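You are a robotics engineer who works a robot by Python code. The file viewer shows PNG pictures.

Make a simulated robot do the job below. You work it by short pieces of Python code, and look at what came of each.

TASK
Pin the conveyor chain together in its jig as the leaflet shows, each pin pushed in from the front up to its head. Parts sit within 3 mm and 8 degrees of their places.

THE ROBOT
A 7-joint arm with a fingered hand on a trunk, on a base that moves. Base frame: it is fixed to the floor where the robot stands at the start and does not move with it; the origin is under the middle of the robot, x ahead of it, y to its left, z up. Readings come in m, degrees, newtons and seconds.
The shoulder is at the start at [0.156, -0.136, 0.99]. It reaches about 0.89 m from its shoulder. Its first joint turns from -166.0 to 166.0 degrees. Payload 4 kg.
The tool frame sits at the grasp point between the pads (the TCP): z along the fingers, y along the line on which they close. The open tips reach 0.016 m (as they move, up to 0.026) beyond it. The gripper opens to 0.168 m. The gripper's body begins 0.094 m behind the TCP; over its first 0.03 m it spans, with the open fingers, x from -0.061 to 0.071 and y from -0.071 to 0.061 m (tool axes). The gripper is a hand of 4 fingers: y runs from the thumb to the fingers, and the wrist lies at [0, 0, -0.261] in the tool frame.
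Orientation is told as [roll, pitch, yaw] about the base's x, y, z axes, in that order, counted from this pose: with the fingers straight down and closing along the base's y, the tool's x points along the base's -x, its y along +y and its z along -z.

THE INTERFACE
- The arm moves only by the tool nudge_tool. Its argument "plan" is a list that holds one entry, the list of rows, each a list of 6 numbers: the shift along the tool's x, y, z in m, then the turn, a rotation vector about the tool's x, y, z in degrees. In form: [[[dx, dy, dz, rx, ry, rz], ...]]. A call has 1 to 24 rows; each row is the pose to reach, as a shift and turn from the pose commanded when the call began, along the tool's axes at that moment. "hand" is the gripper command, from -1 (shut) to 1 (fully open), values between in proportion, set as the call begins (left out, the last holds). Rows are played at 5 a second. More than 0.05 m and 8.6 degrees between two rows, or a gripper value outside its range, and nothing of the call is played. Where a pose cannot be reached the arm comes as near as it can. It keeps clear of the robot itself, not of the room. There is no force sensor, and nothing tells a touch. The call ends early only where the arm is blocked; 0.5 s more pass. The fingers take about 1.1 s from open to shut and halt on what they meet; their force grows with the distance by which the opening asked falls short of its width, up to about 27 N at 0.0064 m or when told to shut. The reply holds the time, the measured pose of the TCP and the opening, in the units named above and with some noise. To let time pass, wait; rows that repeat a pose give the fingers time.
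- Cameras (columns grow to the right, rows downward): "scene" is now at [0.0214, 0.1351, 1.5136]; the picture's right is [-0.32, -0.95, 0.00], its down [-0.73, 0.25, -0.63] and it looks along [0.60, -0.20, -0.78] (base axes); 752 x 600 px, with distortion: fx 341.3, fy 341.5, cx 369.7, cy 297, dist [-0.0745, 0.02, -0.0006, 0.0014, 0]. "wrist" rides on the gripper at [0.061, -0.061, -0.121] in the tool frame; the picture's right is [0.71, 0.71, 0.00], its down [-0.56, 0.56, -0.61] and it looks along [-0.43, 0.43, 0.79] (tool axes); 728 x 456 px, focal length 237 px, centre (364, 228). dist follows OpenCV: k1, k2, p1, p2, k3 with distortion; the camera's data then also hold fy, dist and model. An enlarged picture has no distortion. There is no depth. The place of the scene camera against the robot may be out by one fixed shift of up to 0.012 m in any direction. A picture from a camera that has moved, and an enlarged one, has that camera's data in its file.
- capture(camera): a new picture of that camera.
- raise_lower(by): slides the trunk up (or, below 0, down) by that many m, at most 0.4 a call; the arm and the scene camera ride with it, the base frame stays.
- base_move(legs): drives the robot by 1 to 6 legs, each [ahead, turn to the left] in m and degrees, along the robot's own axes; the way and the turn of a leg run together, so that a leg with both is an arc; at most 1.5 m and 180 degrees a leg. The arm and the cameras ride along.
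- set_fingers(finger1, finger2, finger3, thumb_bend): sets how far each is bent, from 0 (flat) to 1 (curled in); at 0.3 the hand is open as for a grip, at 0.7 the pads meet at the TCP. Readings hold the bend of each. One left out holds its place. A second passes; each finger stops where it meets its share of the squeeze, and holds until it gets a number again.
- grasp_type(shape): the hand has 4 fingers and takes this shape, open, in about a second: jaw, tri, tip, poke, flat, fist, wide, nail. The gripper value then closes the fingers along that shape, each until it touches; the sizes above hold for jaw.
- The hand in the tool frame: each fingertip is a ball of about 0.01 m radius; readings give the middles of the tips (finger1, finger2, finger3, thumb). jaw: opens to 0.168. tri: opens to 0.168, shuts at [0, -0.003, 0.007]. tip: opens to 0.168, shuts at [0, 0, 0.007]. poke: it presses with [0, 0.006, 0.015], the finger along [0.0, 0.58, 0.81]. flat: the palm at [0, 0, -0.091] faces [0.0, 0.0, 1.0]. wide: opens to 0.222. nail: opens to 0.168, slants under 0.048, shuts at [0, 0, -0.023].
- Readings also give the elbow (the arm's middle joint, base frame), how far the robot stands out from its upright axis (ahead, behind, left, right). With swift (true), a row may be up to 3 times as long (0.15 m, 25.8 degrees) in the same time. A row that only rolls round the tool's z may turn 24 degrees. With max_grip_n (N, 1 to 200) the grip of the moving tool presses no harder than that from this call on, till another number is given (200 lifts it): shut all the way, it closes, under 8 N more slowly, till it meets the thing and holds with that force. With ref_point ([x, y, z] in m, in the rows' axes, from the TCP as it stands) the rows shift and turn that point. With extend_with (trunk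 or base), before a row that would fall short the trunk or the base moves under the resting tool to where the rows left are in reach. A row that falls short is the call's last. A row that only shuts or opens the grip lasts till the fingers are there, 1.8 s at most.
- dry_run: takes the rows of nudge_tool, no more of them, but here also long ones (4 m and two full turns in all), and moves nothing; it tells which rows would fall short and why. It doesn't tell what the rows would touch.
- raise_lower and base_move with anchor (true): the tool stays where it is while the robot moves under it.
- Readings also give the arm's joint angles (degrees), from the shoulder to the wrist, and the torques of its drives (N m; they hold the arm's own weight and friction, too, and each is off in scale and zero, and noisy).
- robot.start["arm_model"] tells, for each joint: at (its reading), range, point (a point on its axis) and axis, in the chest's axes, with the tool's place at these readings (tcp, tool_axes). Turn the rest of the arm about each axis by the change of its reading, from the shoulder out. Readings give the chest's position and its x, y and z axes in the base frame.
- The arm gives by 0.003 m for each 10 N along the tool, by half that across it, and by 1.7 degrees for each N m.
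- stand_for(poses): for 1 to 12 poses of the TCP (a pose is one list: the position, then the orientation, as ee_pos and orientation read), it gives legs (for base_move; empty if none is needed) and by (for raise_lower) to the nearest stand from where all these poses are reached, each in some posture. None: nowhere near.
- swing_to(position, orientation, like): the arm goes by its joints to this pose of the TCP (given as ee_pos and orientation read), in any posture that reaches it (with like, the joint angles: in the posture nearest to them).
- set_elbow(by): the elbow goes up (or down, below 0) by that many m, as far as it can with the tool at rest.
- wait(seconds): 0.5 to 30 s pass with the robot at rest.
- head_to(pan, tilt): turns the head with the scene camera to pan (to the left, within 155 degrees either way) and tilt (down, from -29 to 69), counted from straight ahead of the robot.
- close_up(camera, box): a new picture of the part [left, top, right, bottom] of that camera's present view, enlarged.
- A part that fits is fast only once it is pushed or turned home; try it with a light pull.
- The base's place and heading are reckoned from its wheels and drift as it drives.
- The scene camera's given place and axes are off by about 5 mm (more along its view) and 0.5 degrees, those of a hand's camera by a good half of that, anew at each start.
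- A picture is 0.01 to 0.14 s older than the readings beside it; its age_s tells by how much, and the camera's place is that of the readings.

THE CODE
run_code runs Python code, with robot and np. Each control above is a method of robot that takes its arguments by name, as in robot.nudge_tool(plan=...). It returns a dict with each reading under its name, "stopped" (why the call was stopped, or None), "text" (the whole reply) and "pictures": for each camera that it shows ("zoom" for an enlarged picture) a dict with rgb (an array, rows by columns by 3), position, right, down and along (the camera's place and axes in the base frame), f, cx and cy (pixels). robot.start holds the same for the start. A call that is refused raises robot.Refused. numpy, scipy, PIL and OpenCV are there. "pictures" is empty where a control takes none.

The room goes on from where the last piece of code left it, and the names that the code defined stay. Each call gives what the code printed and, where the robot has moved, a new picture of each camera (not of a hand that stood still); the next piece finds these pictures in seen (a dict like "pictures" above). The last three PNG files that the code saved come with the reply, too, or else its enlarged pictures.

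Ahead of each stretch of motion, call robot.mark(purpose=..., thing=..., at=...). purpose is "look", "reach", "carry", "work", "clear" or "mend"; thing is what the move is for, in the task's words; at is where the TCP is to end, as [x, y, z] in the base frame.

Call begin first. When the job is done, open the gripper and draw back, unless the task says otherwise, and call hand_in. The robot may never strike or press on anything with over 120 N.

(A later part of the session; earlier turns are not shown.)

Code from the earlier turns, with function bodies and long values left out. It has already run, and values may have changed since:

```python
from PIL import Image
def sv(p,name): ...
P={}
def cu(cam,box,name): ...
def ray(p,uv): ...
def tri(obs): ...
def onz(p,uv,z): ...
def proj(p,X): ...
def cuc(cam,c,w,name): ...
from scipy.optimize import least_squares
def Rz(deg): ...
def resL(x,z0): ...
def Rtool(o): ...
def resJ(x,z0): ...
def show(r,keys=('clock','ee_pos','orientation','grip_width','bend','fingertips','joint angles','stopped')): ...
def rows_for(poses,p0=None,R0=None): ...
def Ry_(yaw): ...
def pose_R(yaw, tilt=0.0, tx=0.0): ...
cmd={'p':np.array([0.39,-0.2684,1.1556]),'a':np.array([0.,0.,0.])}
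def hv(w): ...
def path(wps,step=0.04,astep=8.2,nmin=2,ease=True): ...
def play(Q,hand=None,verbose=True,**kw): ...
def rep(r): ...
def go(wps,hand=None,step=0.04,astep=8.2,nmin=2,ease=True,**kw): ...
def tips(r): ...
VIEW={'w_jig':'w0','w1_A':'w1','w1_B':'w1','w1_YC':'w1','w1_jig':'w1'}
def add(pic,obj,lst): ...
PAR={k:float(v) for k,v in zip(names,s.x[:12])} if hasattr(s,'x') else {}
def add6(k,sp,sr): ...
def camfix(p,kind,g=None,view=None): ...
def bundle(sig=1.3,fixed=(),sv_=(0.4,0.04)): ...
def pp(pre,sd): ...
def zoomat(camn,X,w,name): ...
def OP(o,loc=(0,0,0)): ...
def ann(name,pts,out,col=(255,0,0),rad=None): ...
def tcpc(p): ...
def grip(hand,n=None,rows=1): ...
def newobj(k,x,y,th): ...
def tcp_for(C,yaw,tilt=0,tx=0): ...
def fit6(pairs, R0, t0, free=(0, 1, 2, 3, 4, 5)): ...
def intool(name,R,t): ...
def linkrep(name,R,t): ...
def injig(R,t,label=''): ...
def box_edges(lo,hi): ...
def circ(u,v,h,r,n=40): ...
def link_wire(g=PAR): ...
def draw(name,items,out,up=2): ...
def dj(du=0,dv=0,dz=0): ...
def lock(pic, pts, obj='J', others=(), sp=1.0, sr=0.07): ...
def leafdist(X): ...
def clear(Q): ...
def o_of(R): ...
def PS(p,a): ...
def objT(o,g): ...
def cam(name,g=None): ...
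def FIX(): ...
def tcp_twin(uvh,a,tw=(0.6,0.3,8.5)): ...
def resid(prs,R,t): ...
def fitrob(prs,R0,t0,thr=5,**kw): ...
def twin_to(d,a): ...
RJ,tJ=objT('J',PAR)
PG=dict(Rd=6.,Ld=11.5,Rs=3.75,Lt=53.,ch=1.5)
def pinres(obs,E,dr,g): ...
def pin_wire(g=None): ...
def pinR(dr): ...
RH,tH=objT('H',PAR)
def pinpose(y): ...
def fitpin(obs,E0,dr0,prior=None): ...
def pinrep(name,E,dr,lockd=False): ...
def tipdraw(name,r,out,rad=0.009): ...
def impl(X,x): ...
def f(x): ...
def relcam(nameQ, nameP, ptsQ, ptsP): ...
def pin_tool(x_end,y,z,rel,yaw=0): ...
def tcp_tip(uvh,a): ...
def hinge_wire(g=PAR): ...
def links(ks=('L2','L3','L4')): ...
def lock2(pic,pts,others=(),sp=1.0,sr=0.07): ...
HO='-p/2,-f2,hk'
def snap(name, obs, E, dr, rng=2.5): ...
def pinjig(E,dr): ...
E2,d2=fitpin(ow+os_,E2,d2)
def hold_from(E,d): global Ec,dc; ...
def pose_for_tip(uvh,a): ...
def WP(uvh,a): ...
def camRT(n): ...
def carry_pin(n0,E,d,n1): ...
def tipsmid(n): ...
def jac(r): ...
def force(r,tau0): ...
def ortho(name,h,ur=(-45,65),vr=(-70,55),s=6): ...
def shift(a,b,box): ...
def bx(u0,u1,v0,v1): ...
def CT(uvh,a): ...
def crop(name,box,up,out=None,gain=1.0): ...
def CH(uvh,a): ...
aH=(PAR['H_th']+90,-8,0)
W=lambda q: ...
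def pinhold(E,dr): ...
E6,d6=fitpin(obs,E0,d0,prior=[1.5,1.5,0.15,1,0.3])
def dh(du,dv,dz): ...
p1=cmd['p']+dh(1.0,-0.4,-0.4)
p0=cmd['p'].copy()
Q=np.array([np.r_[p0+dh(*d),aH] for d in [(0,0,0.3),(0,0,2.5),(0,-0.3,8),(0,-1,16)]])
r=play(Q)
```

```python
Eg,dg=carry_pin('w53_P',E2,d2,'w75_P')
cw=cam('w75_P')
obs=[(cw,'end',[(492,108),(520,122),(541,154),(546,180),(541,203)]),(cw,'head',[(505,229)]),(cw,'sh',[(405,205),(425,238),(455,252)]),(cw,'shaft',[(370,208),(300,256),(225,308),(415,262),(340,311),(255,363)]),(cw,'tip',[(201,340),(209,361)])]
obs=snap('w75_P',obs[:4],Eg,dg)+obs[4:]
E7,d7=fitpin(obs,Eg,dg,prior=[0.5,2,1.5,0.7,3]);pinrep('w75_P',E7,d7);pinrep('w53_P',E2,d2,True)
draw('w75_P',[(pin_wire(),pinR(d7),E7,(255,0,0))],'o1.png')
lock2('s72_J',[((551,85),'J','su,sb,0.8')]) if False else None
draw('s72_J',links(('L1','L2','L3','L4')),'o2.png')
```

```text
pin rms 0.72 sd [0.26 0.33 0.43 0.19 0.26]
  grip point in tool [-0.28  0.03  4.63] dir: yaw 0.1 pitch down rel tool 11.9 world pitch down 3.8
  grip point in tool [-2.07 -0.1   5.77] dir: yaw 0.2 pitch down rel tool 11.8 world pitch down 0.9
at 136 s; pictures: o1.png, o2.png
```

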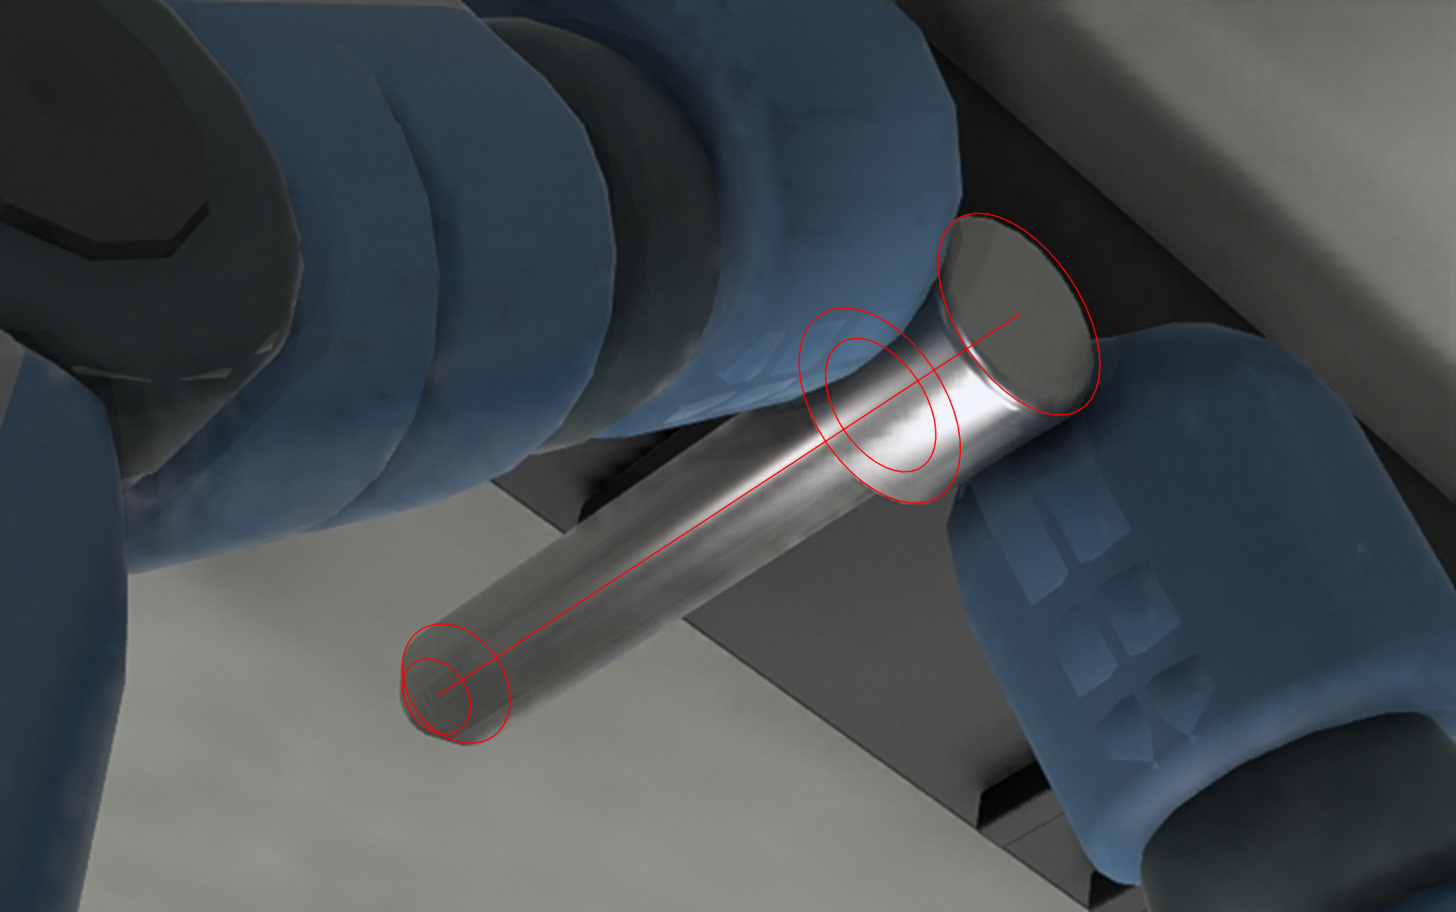

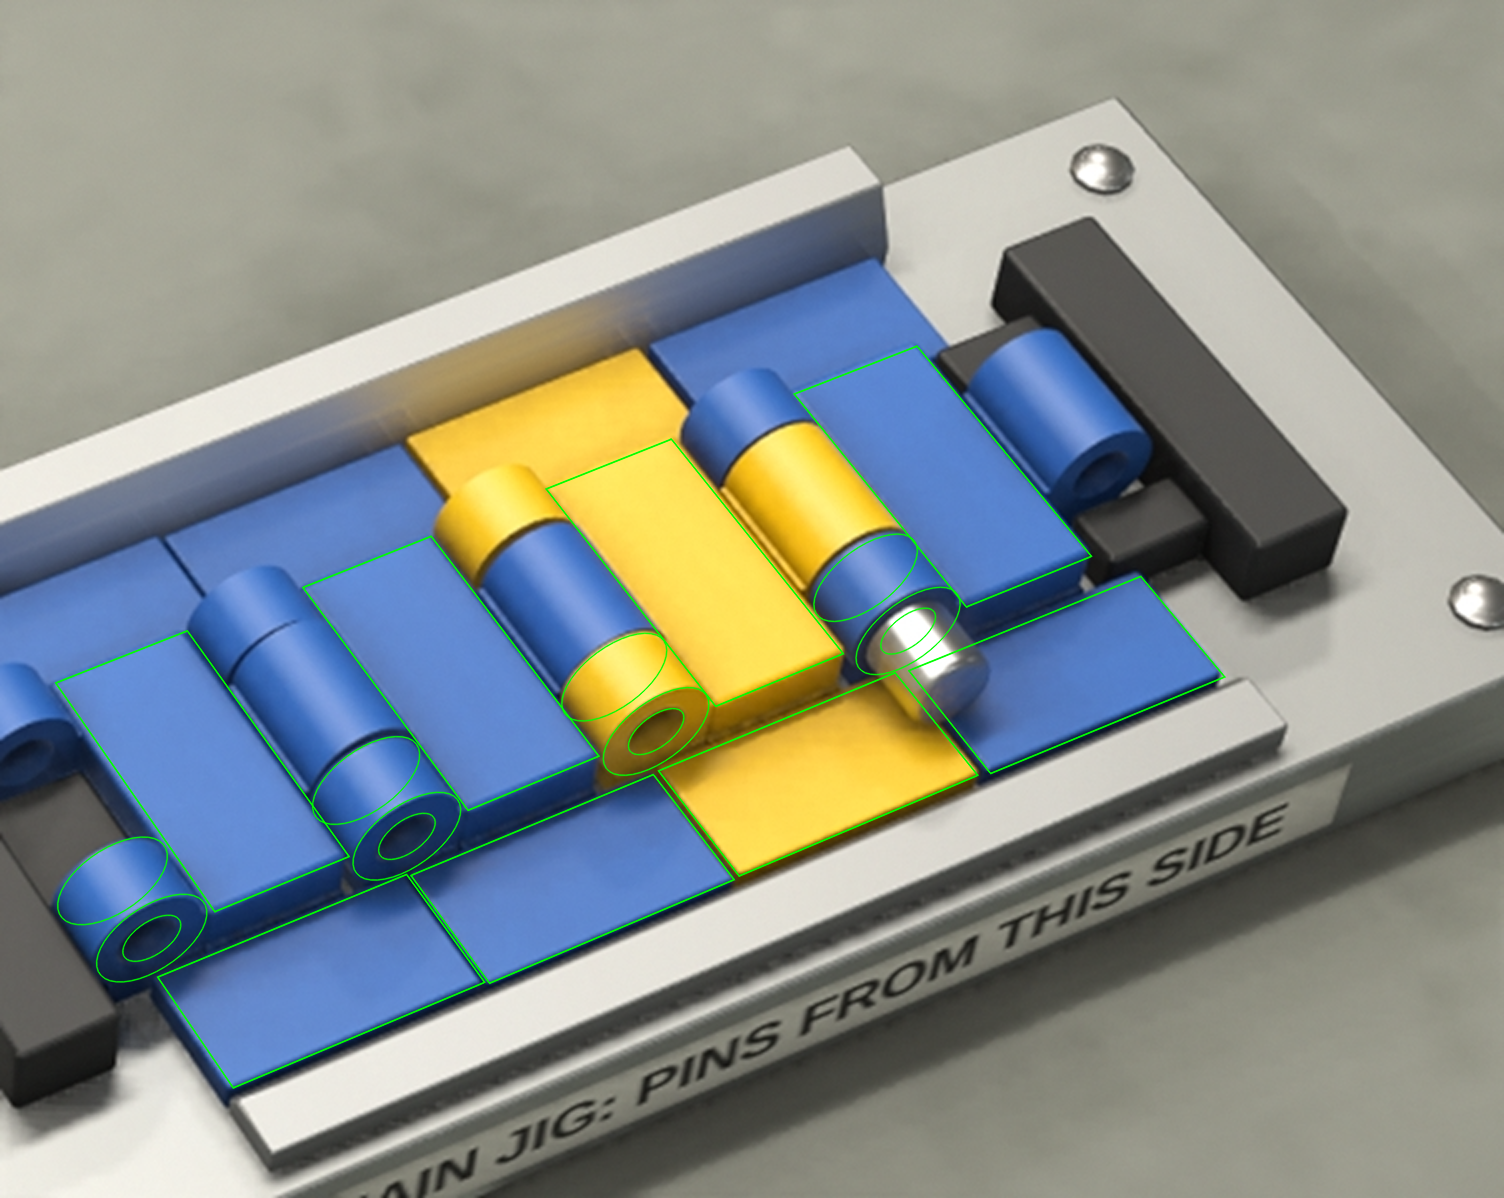

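```python
tp,Rt=tcpc(P['w75_P'])
Ec=Rt.T@(E7-tp);dc=Rt.T@d7;print(Ec*1000,dc)
a=(7.83,-11.8,0)
Q=path([WP((200,-22,36),(7.85,-9,0)),WP((110,-27,36),(7.83,-10.8,0)),WP((35,-28,32),a),WP((4,-27,22),a),WP((-1.5,-25.2,12.6),a)],step=0.035)
print(np.array([RJ.T@(q[:3]+pose_R(*q[3:])@(Ec+dc*PG['Lt']/1000)-tJ)*1000 for q in Q]).round(1),clear(Q))
r=play(Q)
print(r['bend'],r['joint torques'])
cu('wrist',[280,185,402,262],'w76_P')
cu('wrist',[280,228,402,305],'w76_J')
zoomat('scene',OP('J',(-2,-45,12)),64,'s76_Z')
```

```text
[4.4211 0.0207 3.6387] [-0.9786  0.0015  0.2058]
[[245.1  -7.2  24.7]
 [216.6 -18.2  34. ]
 [185.4 -23.9  36.2]
 [153.5 -25.9  36.3]
 [121.6 -26.7  36.1]
 [ 89.7 -27.6  35.6]
 [ 57.9 -28.1  34.1]
 [ 26.2 -27.9  30.5]
 [  4.  -27.   22. ]
 [ -1.5 -25.2  12.6]] 0.152
t 138.3 pos [0.5702, -0.164, 0.8882] ori [-0.2, -11.7, 7.8] err mm [-1.5 -0.8 -0.5] err deg [-0.21  0.07 -0.07] w 0.0084
  tips [0.0, 0.0134, 0.0053] [0.0, -0.0125, 0.0071] q [102.0, -100.2, 13.9, 119.2, -2.1, 35.4, -98.3] chest z 1.0673
[0.21, 0.68, 0.21, 0.68] [0.53, 0.76, -11.08, -5.25, -0.11, -0.4, -0.1]
at 138 s; pictures: scene, wrist, w76_P.png, w76_J.png, s76_Z.png
```

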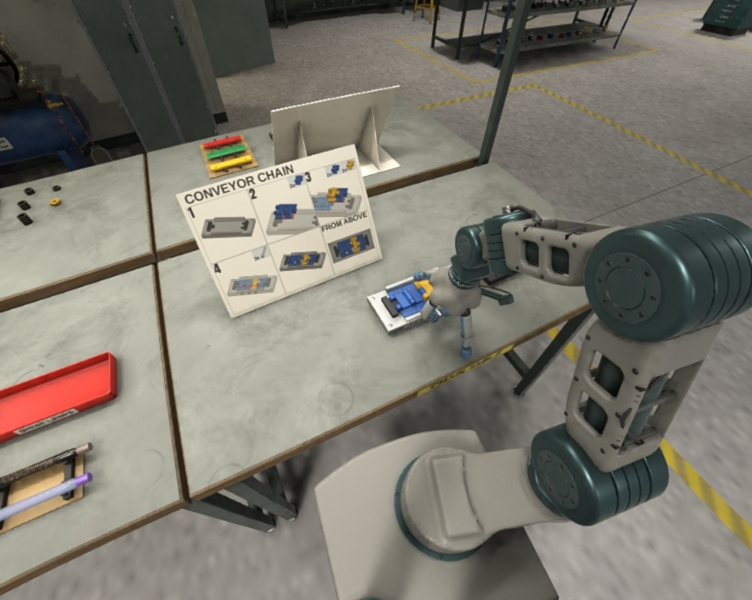

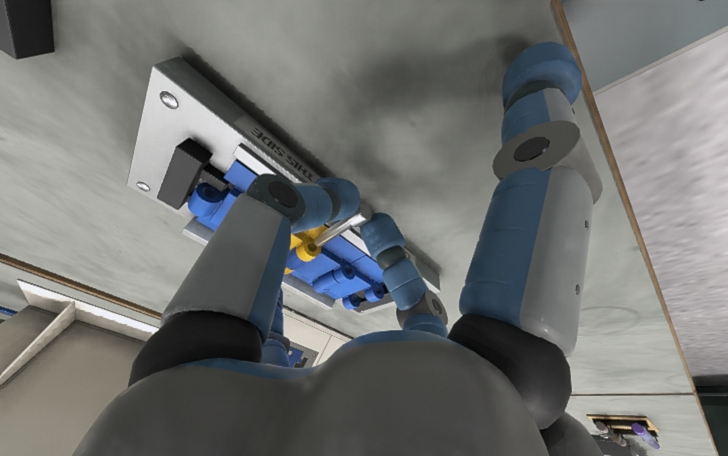

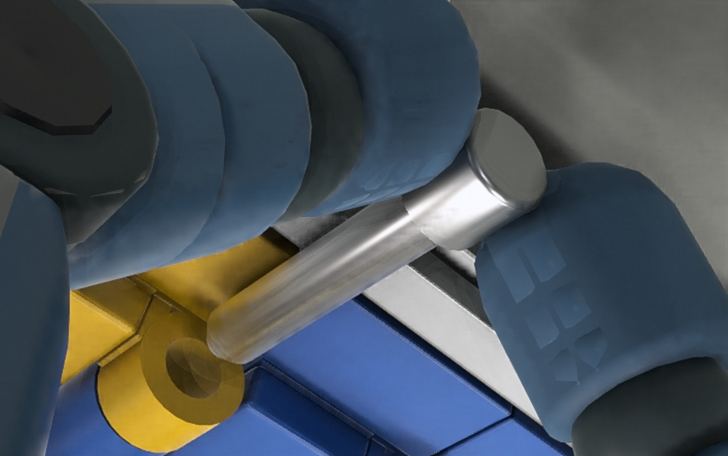

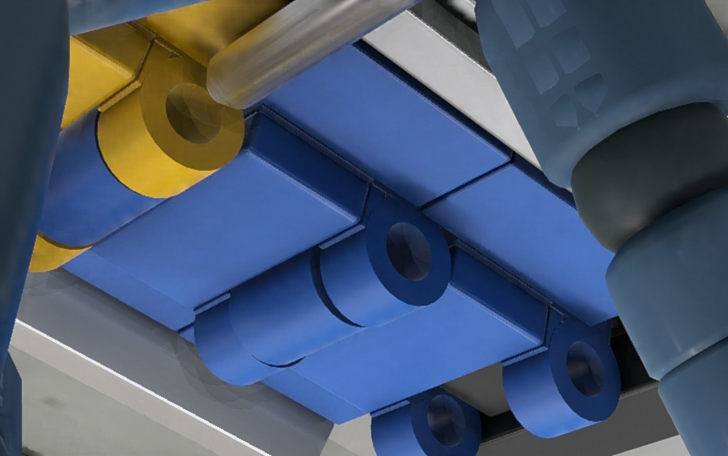

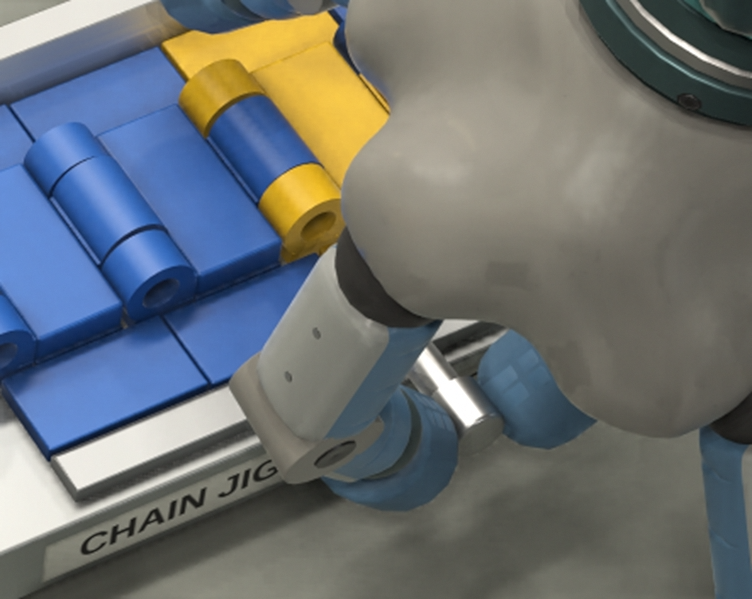

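```python
lock2('w76_J',[((193.5,113),'L3',HO),((409,251),'L2',HO),((585,369),'L1',HO)],others=('w76_P',))
lock2('s76_Z',[((161,293),'L2',HO),((317,226),'L3',HO)])
tipsmid('w76_P')
Eg,dg=carry_pin('w75_P',E7,d7,'w76_P')
cw=cam('w76_P');cs=cam('s76_Z')
obs=[(cw,'end',[(492,108),(520,122),(541,154),(546,180),(541,203)]),(cw,'head',[(505,229)]),(cw,'sh',[(405,205),(425,236),(455,250)]),(cw,'shaft',[(370,206),(300,251),(232,298),(415,260),(340,305),(262,353)]),(cw,'tip',[(207,333),(215,353)])]
obs=snap('w76_P',obs[:4],Eg,dg)+obs[4:]
os_=[(cs,'end',[(503,424),(494,441),(475,451),(460,447)]),(cs,'head',[(485,394),(445,418)]),(cs,'shaft',[(443,357),(417,387)])]
os_=snap('s76_Z',os_,Eg,dg)
E8,d8=fitpin(obs+os_,Eg,dg,prior=[1,2,1.5,0.5,3]);pinjig(E8,d8);pinrep('w76_P',E8,d8,True)
draw('w76_P',links(('L1','L2','L3'))+[(pin_wire(),pinR(d8),E8,(255,0,0))],'o1.png')
draw('s76_Z',links(('L1','L2','L3'))+[(pin_wire(),pinR(d8),E8,(255,0,0))],'o2.png')
```

```text
lock w76_J [ 1.48  1.83 -0.52 -0.   -0.01 -0.01] rms 0.51
  lock s76_Z [-0.01 -0.13  0.04 -0.   -0.   -0.01] rms 0.49
tips mid in jig [ -1.67 -73.98   8.68] cmd tips mid [ -1.4  -73.44  10.48]
  pin rms 2.72 sd [0.1  0.12 0.16 0.14 0.2 ]
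  in jig: end [ -1.03 -79.67  11.99] tip [ -1.81 -26.51   9.65] yaw(to +u) -0.84 pitch up -2.52
  grip point in tool [ 0.26 -0.58  3.58] dir: yaw 0.9 pitch down rel tool 14.1 world pitch down 2.5
at 138 s; pictures: o1.png, o2.png
```

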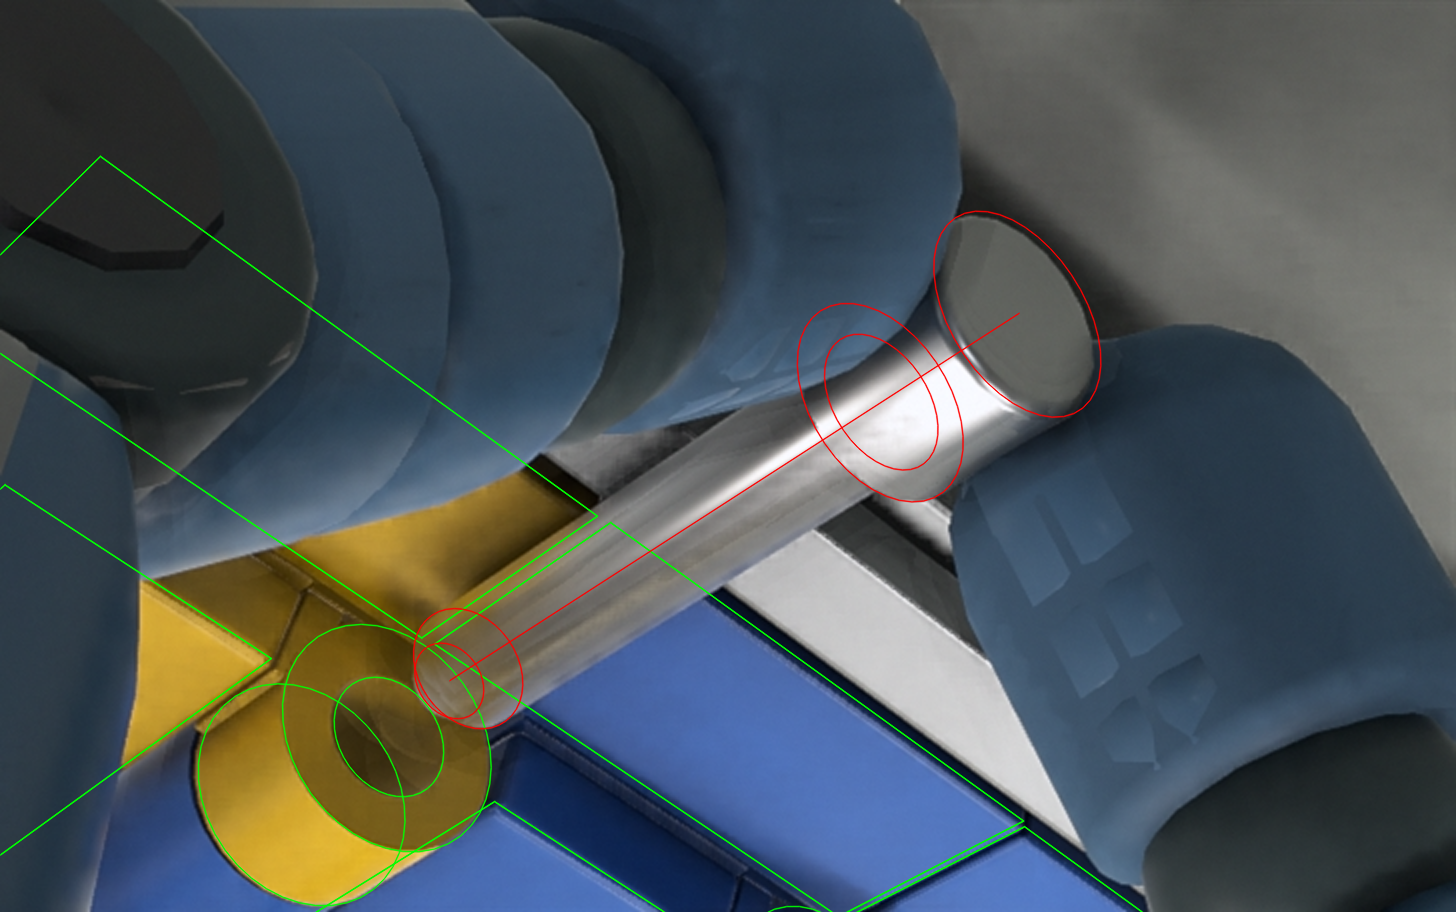

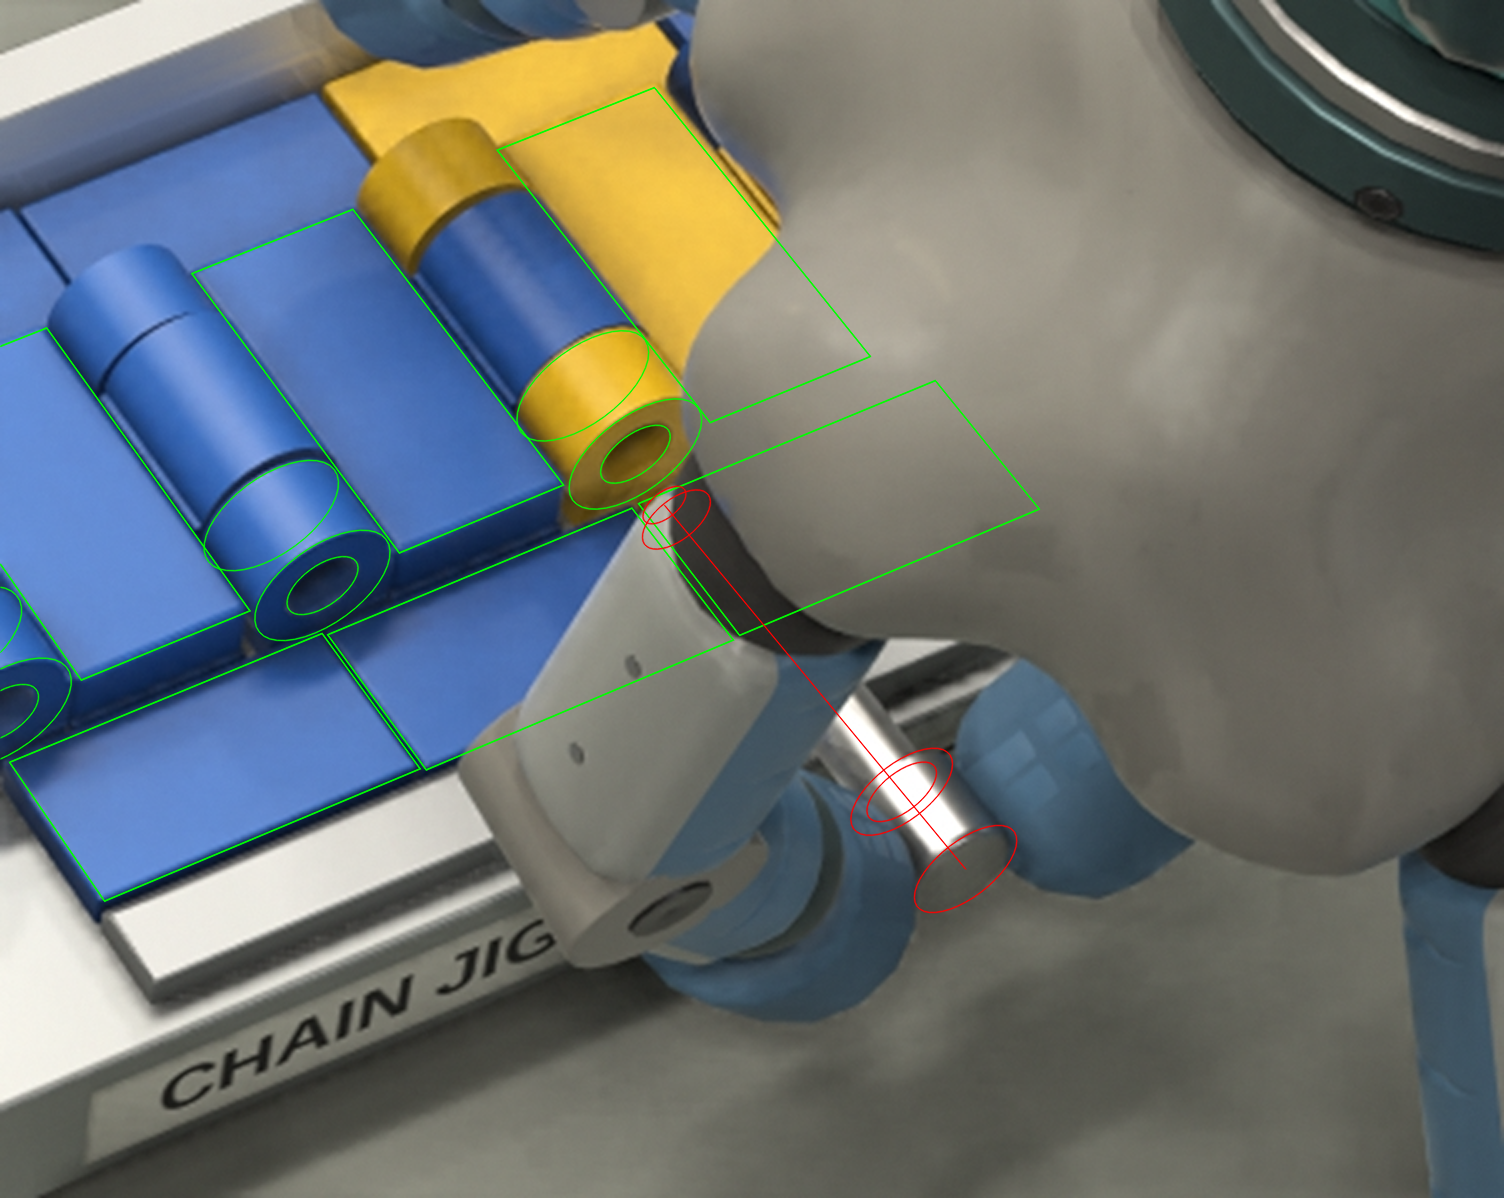

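```python
def joint(nJ,nP,pts,obsW,obsS,E0,dr0,y0=0.0,yaw0=0.15):
    v=VIEW[nJ];R0=pinR(dr0)
    X=np.array([objT(o,PAR)[0]@np.array(eval(s,{},PAR),float)/1000+objT(o,PAR)[1] for _,o,s in pts]);U=np.array([u for u,_,_ in pts],float)
    tp,Rt=tcpc(P[nP])
    def T(x):
        dr=R0@np.array([x[3]*np.pi/180,1,x[4]*np.pi/180]);return E0+R0@x[:3]/1000,dr/np.linalg.norm(dr)
    def f(x):
        g=dict(PAR);g.update({f'{v}_{i}':x[5+i] for i in range(6)});E,dr=T(x);c=cam(nP,g)
        gp=Rt.T@(E+dr*0.0048-tp-x[5:8]/1000)*1000;d=Rt.T@dr
        return np.r_[(proj(cam(nJ,g),X)-U).ravel()/0.8,pinres([(c,k,p) for _,k,p in obsW],E,dr,PG),pinres(obsS,E,dr,PG),x[5:8]/1.5,x[8:]/0.1,(gp[1]-y0)/0.3,(np.degrees(np.arctan2(d[1],-d[0]))-yaw0)/0.2]
    so=least_squares(f,np.r_[np.zeros(5),[PAR[f'{v}_{i}'] for i in range(6)]],loss='soft_l1',f_scale=1.5)
    PAR.update({f'{v}_{i}':float(so.x[5+i]) for i in range(6)})
    print('  joint rms',so.fun.std().round(2),'cam',so.x[5:].round(2),'res',so.fun.round(1))
    E,dr=T(so.x);pinjig(E,dr);pinrep(nP,E,dr,True);tipsmid(nP);return E,dr
ptsJ=[((193.5,113),'L3',HO),((409,251),'L2',HO),((585,369),'L1',HO)]
E8,d8=joint('w76_J','w76_P',ptsJ,obs,os_,E8,d8)
draw('w76_P',links(('L1','L2','L3'))+[(pin_wire(),pinR(d8),E8,(255,0,0))],'o1.png')
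draw('s76_Z',links(('L1','L2','L3'))+[(pin_wire(),pinR(d8),E8,(255,0,0))],'o2.png')
```

```text
joint rms 2.58 cam [ 1.1   1.48 -0.1  -0.01  0.01 -0.02] res [  2.3   0.7  -0.3   0.3  -0.9  -1.2   0.3  -0.3  -0.   -0.5  -0.9   2.    0.2  -0.3  -0.6  -0.7  -0.5  -1.2  -0.9  -0.7  -0.2  -0.3  -0.3  -3.4
  -0.1   0.5  -3.9  -1.2 -14.7   0.7   0.6   0.7   1.   -0.1  -0.1   0.1  -0.2  -0.9   2.5]
  in jig: end [ -1.07 -79.7   11.84] tip [ -1.6  -26.53   9.71] yaw(to +u) -0.58 pitch up -2.29
  grip point in tool [-0.02 -0.27  4.21] dir: yaw 0.6 pitch down rel tool 13.9 world pitch down 2.3
tips mid in jig [ -1.38 -74.41   9.1 ] cmd tips mid [ -1.4  -73.44  10.48]
at 138 s; pictures: o1.png, o2.png
```

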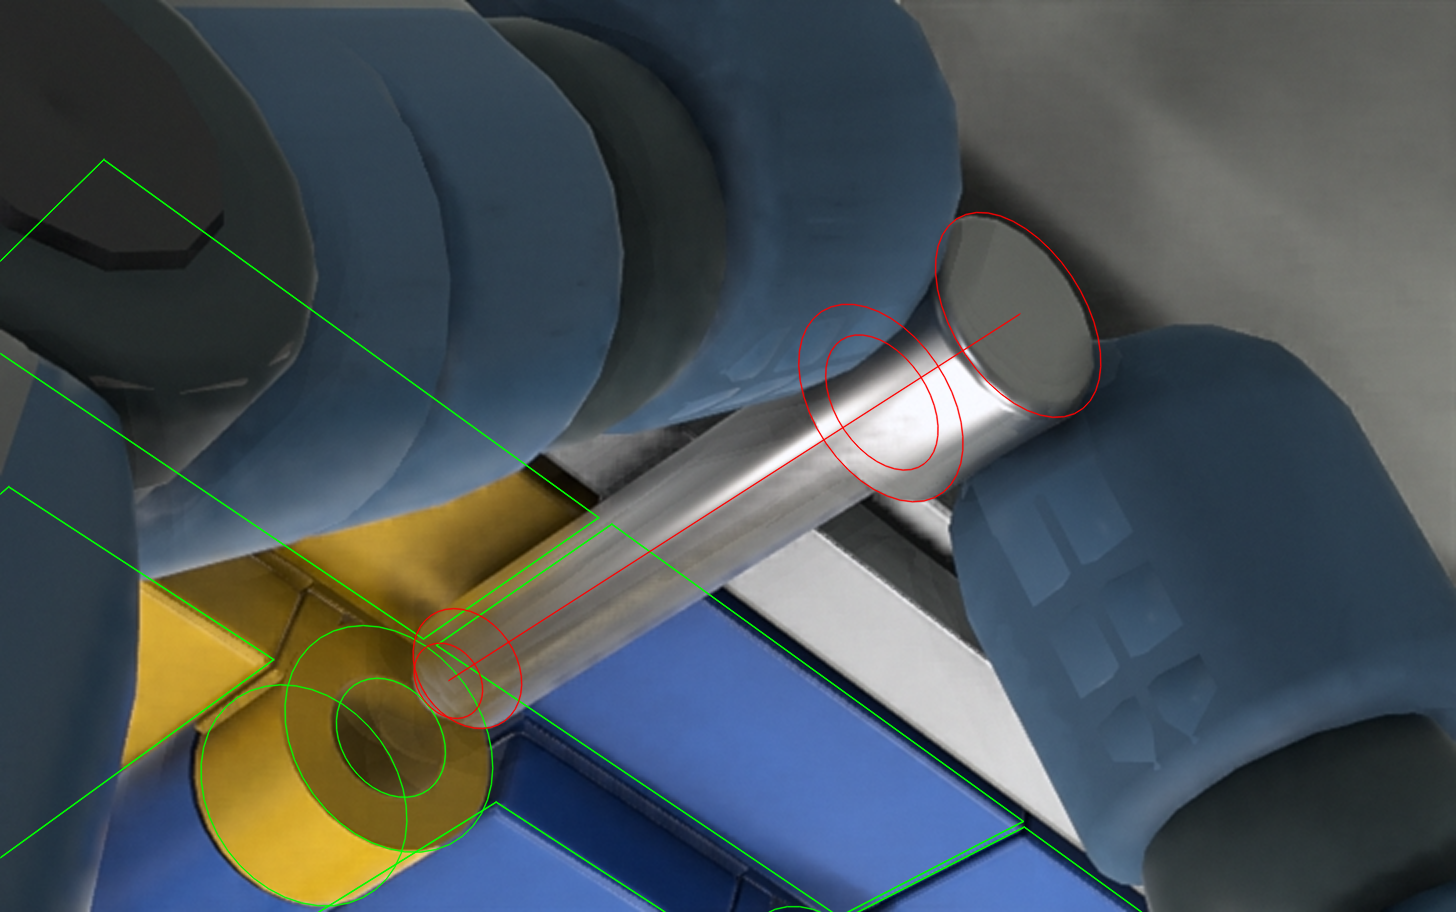

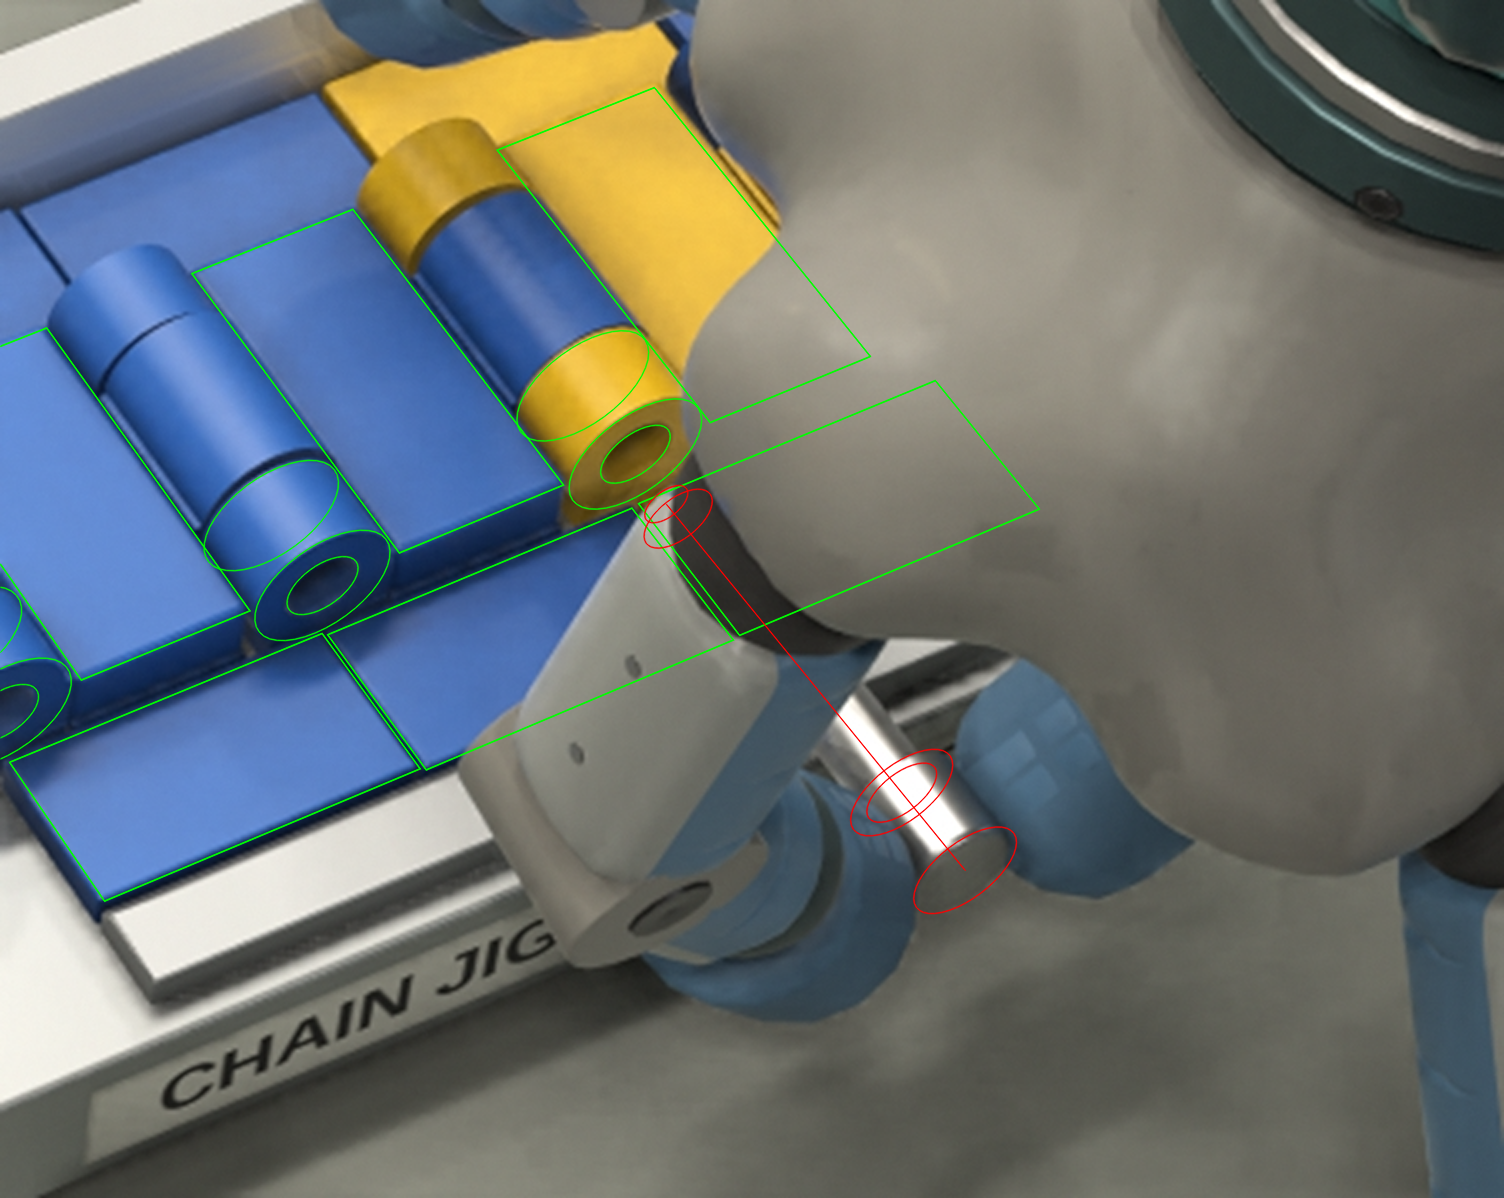

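```python
p0=cmd['p'].copy()
Q=np.array([np.r_[p0+dj(*d),a] for d in [(-0.3,1.8,1.7),(-0.5,4.2,2.0)]])
r=play(Q)
print(r['bend'],r['joint torques']);tau77=r['joint torques']
cu('wrist',[280,185,402,262],'w77_P')
cu('wrist',[280,228,402,305],'w77_J')
zoomat('scene',OP('J',(-2,-45,12)),64,'s77_Z')
```

```text
t 139.1 pos [0.5739, -0.1636, 0.8905] ori [-0.2, -11.7, 7.8] err mm [-1.9 -1.4 -0.2] err deg [-0.21  0.07 -0.07] w 0.0084
  tips [0.0, 0.0134, 0.0053] [0.0, -0.0125, 0.0071] q [101.3, -99.8, 14.1, 118.4, -2.1, 36.0, -98.1] chest z 1.0673
[0.19, 0.68, 0.19, 0.68] [-0.26, 0.44, -10.92, -5.52, 0.01, -0.31, -0.05]
at 139 s; pictures: scene, wrist, w77_P.png, w77_J.png, s77_Z.png
```

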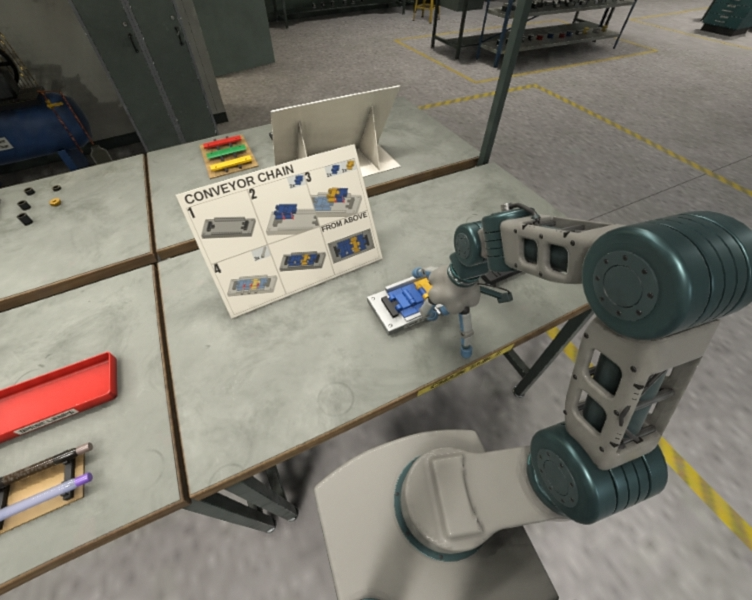

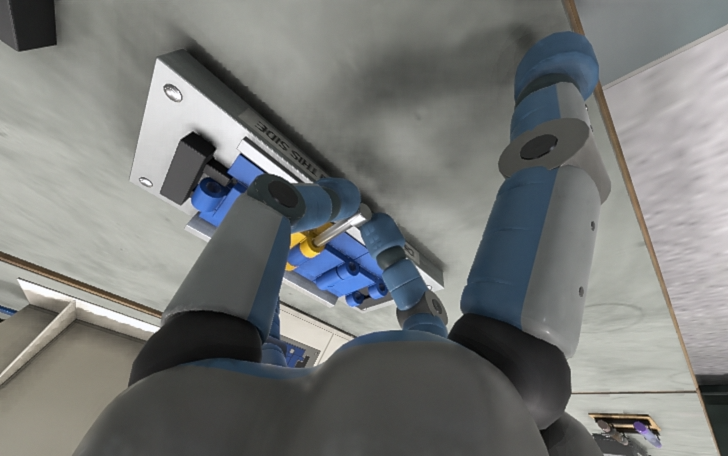

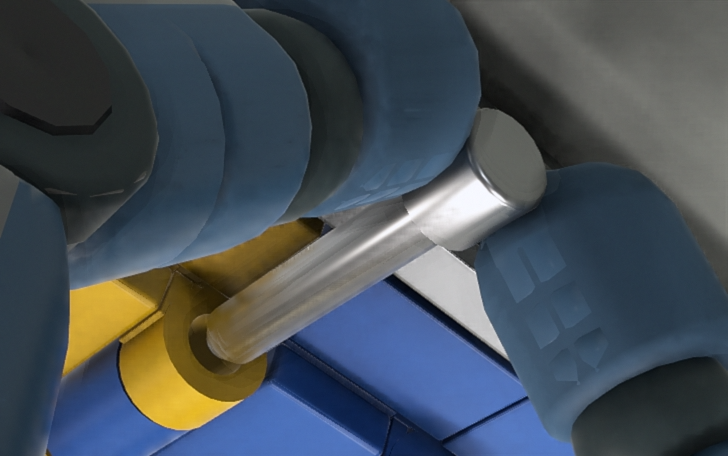

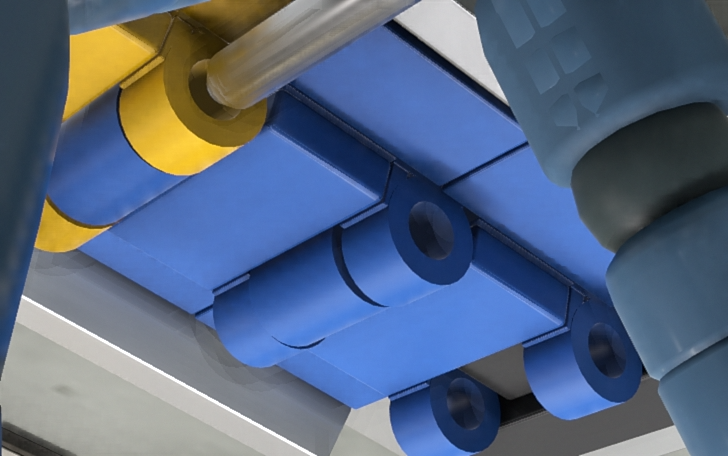

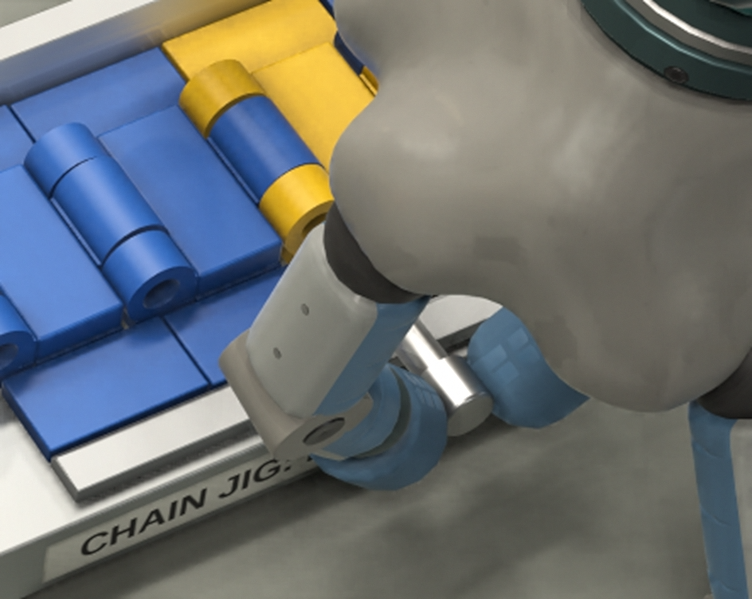

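```python
ptsJ=[((215,89),'L3',HO),((431.5,229.5),'L2',HO),((607,349),'L1',HO)]
lock2('w77_J',ptsJ,others=('w77_P',))
lock2('s77_Z',[((161,293),'L2',HO)])
Eg,dg=carry_pin('w76_P',E8,d8,'w77_P');pinjig(Eg,dg)
cs=cam('s77_Z')
os_=[(cs,'end',[(492,403),(484,420),(465,432),(450,428)]),(cs,'head',[(474,374)]),(cs,'shaft',[(428,333),(402,362)])]
os_=snap('s77_Z',os_,Eg,dg)
E9,d9=joint('w77_J','w77_P',ptsJ,obs,os_,Eg,dg,y0=-0.1,yaw0=0.3)
draw('w77_P',links(('L1','L2','L3'))+[(pin_wire(),pinR(d9),E9,(255,0,0))],'o1.png')
```

```text
lock w77_J [ 2.15  2.07 -1.11  0.02 -0.   -0.03] rms 1.01
  lock s77_Z [ 0.04 -0.13  0.08 -0.01 -0.01 -0.  ] rms 0.02
  in jig: end [ -1.46 -75.12  13.54] tip [ -1.96 -21.95  11.37] yaw(to +u) -0.53 pitch up -2.34
  joint rms 1.36 cam [ 1.62  1.9  -0.86  0.03 -0.01 -0.11] res [ 3.2  0.7 -1.   0.3 -1.3 -0.5  0.3 -0.3 -0.  -0.4 -0.8  2.2  0.4 -0.1 -0.4 -0.6 -0.4 -1.1 -0.8 -0.7 -0.3 -0.1 -0.1 -2.7  0.5  0.6 -5.9  0.1 -0.4
 -0.2  1.1  1.3 -0.6  0.3 -0.1 -1.1 -0.6  1.2]
  in jig: end [ -1.34 -75.46  13.68] tip [ -1.76 -22.28  11.57] yaw(to +u) -0.45 pitch up -2.27
  grip point in tool [-0.24 -0.27  4.32] dir: yaw 0.5 pitch down rel tool 13.8 world pitch down 2.3
tips mid in jig [ -1.64 -70.4   11.01] cmd tips mid [ -1.9  -69.24  12.48]
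at 139 s; pictures: o1.png
```

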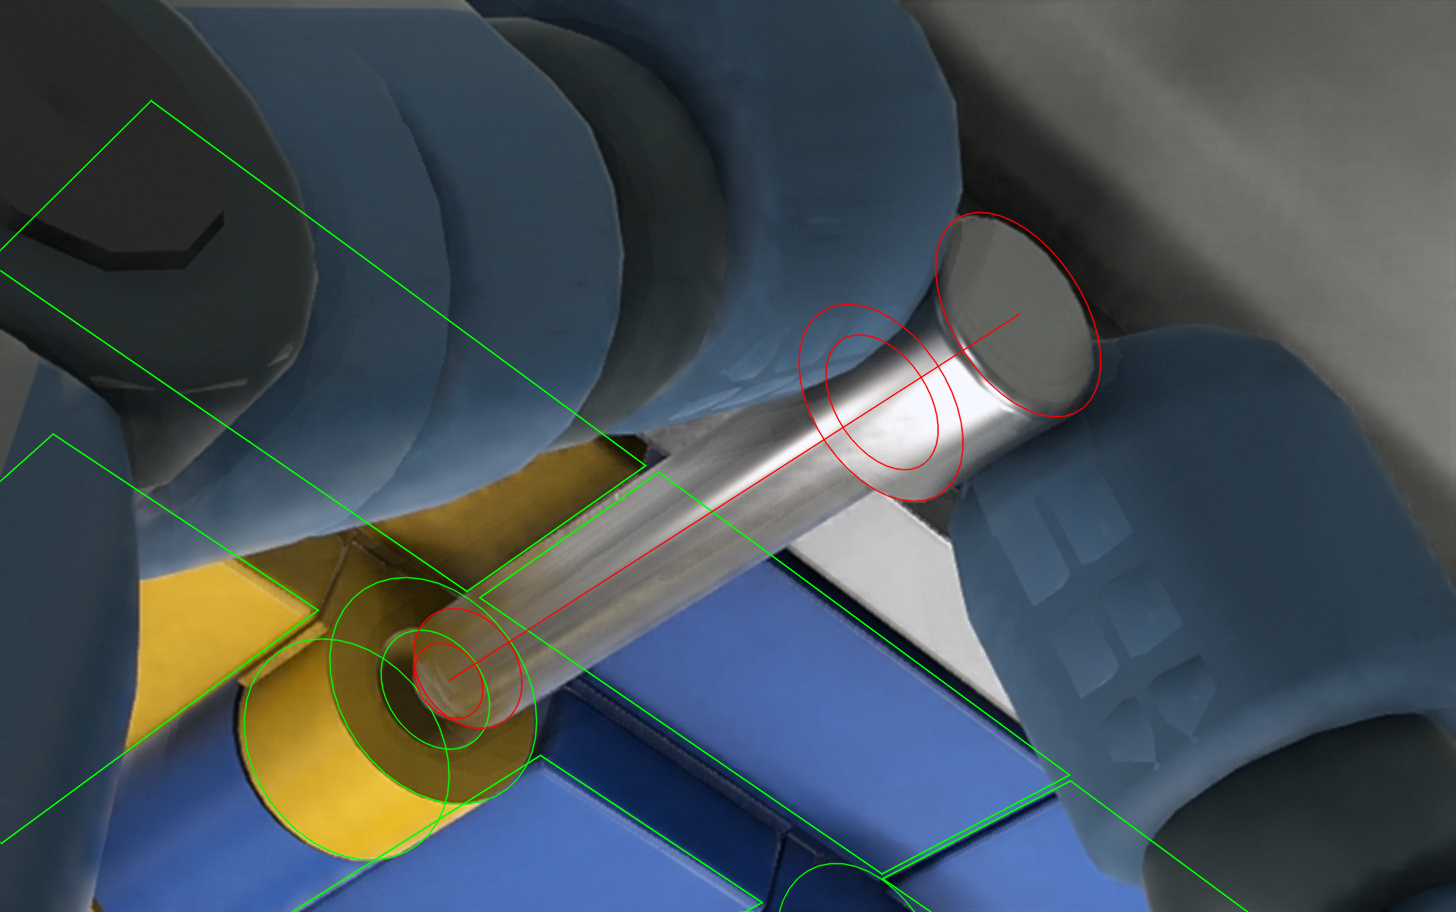

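```python
p0=cmd['p'].copy()
robot.mark(purpose='work',thing='second pin into the middle hinge',at=[float(x) for x in p0+dj(-0.2,11.0,0)])
Q=np.array([np.r_[p0+dj(*d),a] for d in [(-0.1,2,-0.1),(-0.2,5,-0.1),(-0.3,8,-0.1),(-0.3,10,0.0),(-0.3,11.2,0.1)]])
r=play(Q)
print(r['bend'],r['joint torques']);force(r,tau77)
cu('wrist',[280,185,402,262],'w78_P')
cu('wrist',[280,228,402,305],'w78_J')
zoomat('scene',OP('J',(-2,-45,12)),64,'s78_Z')
```

```text
t 140.3 pos [0.5834, -0.1618, 0.8903] ori [-0.2, -11.6, 7.8] err mm [-3.5 -1.5 -0.5] err deg [-0.22  0.17 -0.07] w 0.0084
  tips [0.0, 0.0134, 0.0053] [0.0, -0.0125, 0.0071] q [99.7, -98.7, 15.3, 116.7, -2.0, 36.5, -97.6] chest z 1.0673
[0.19, 0.68, 0.19, 0.68] [-0.55, 0.18, -11.78, -6.19, -0.03, -0.79, -0.02]
force by hand on world (u,v,h) [0.  1.5 0.9] resid [ 0.03 -0.18 -0.25  0.21  0.02 -0.05  0.03]
at 140 s; pictures: scene, wrist, w78_P.png, w78_J.png, s78_Z.png
```

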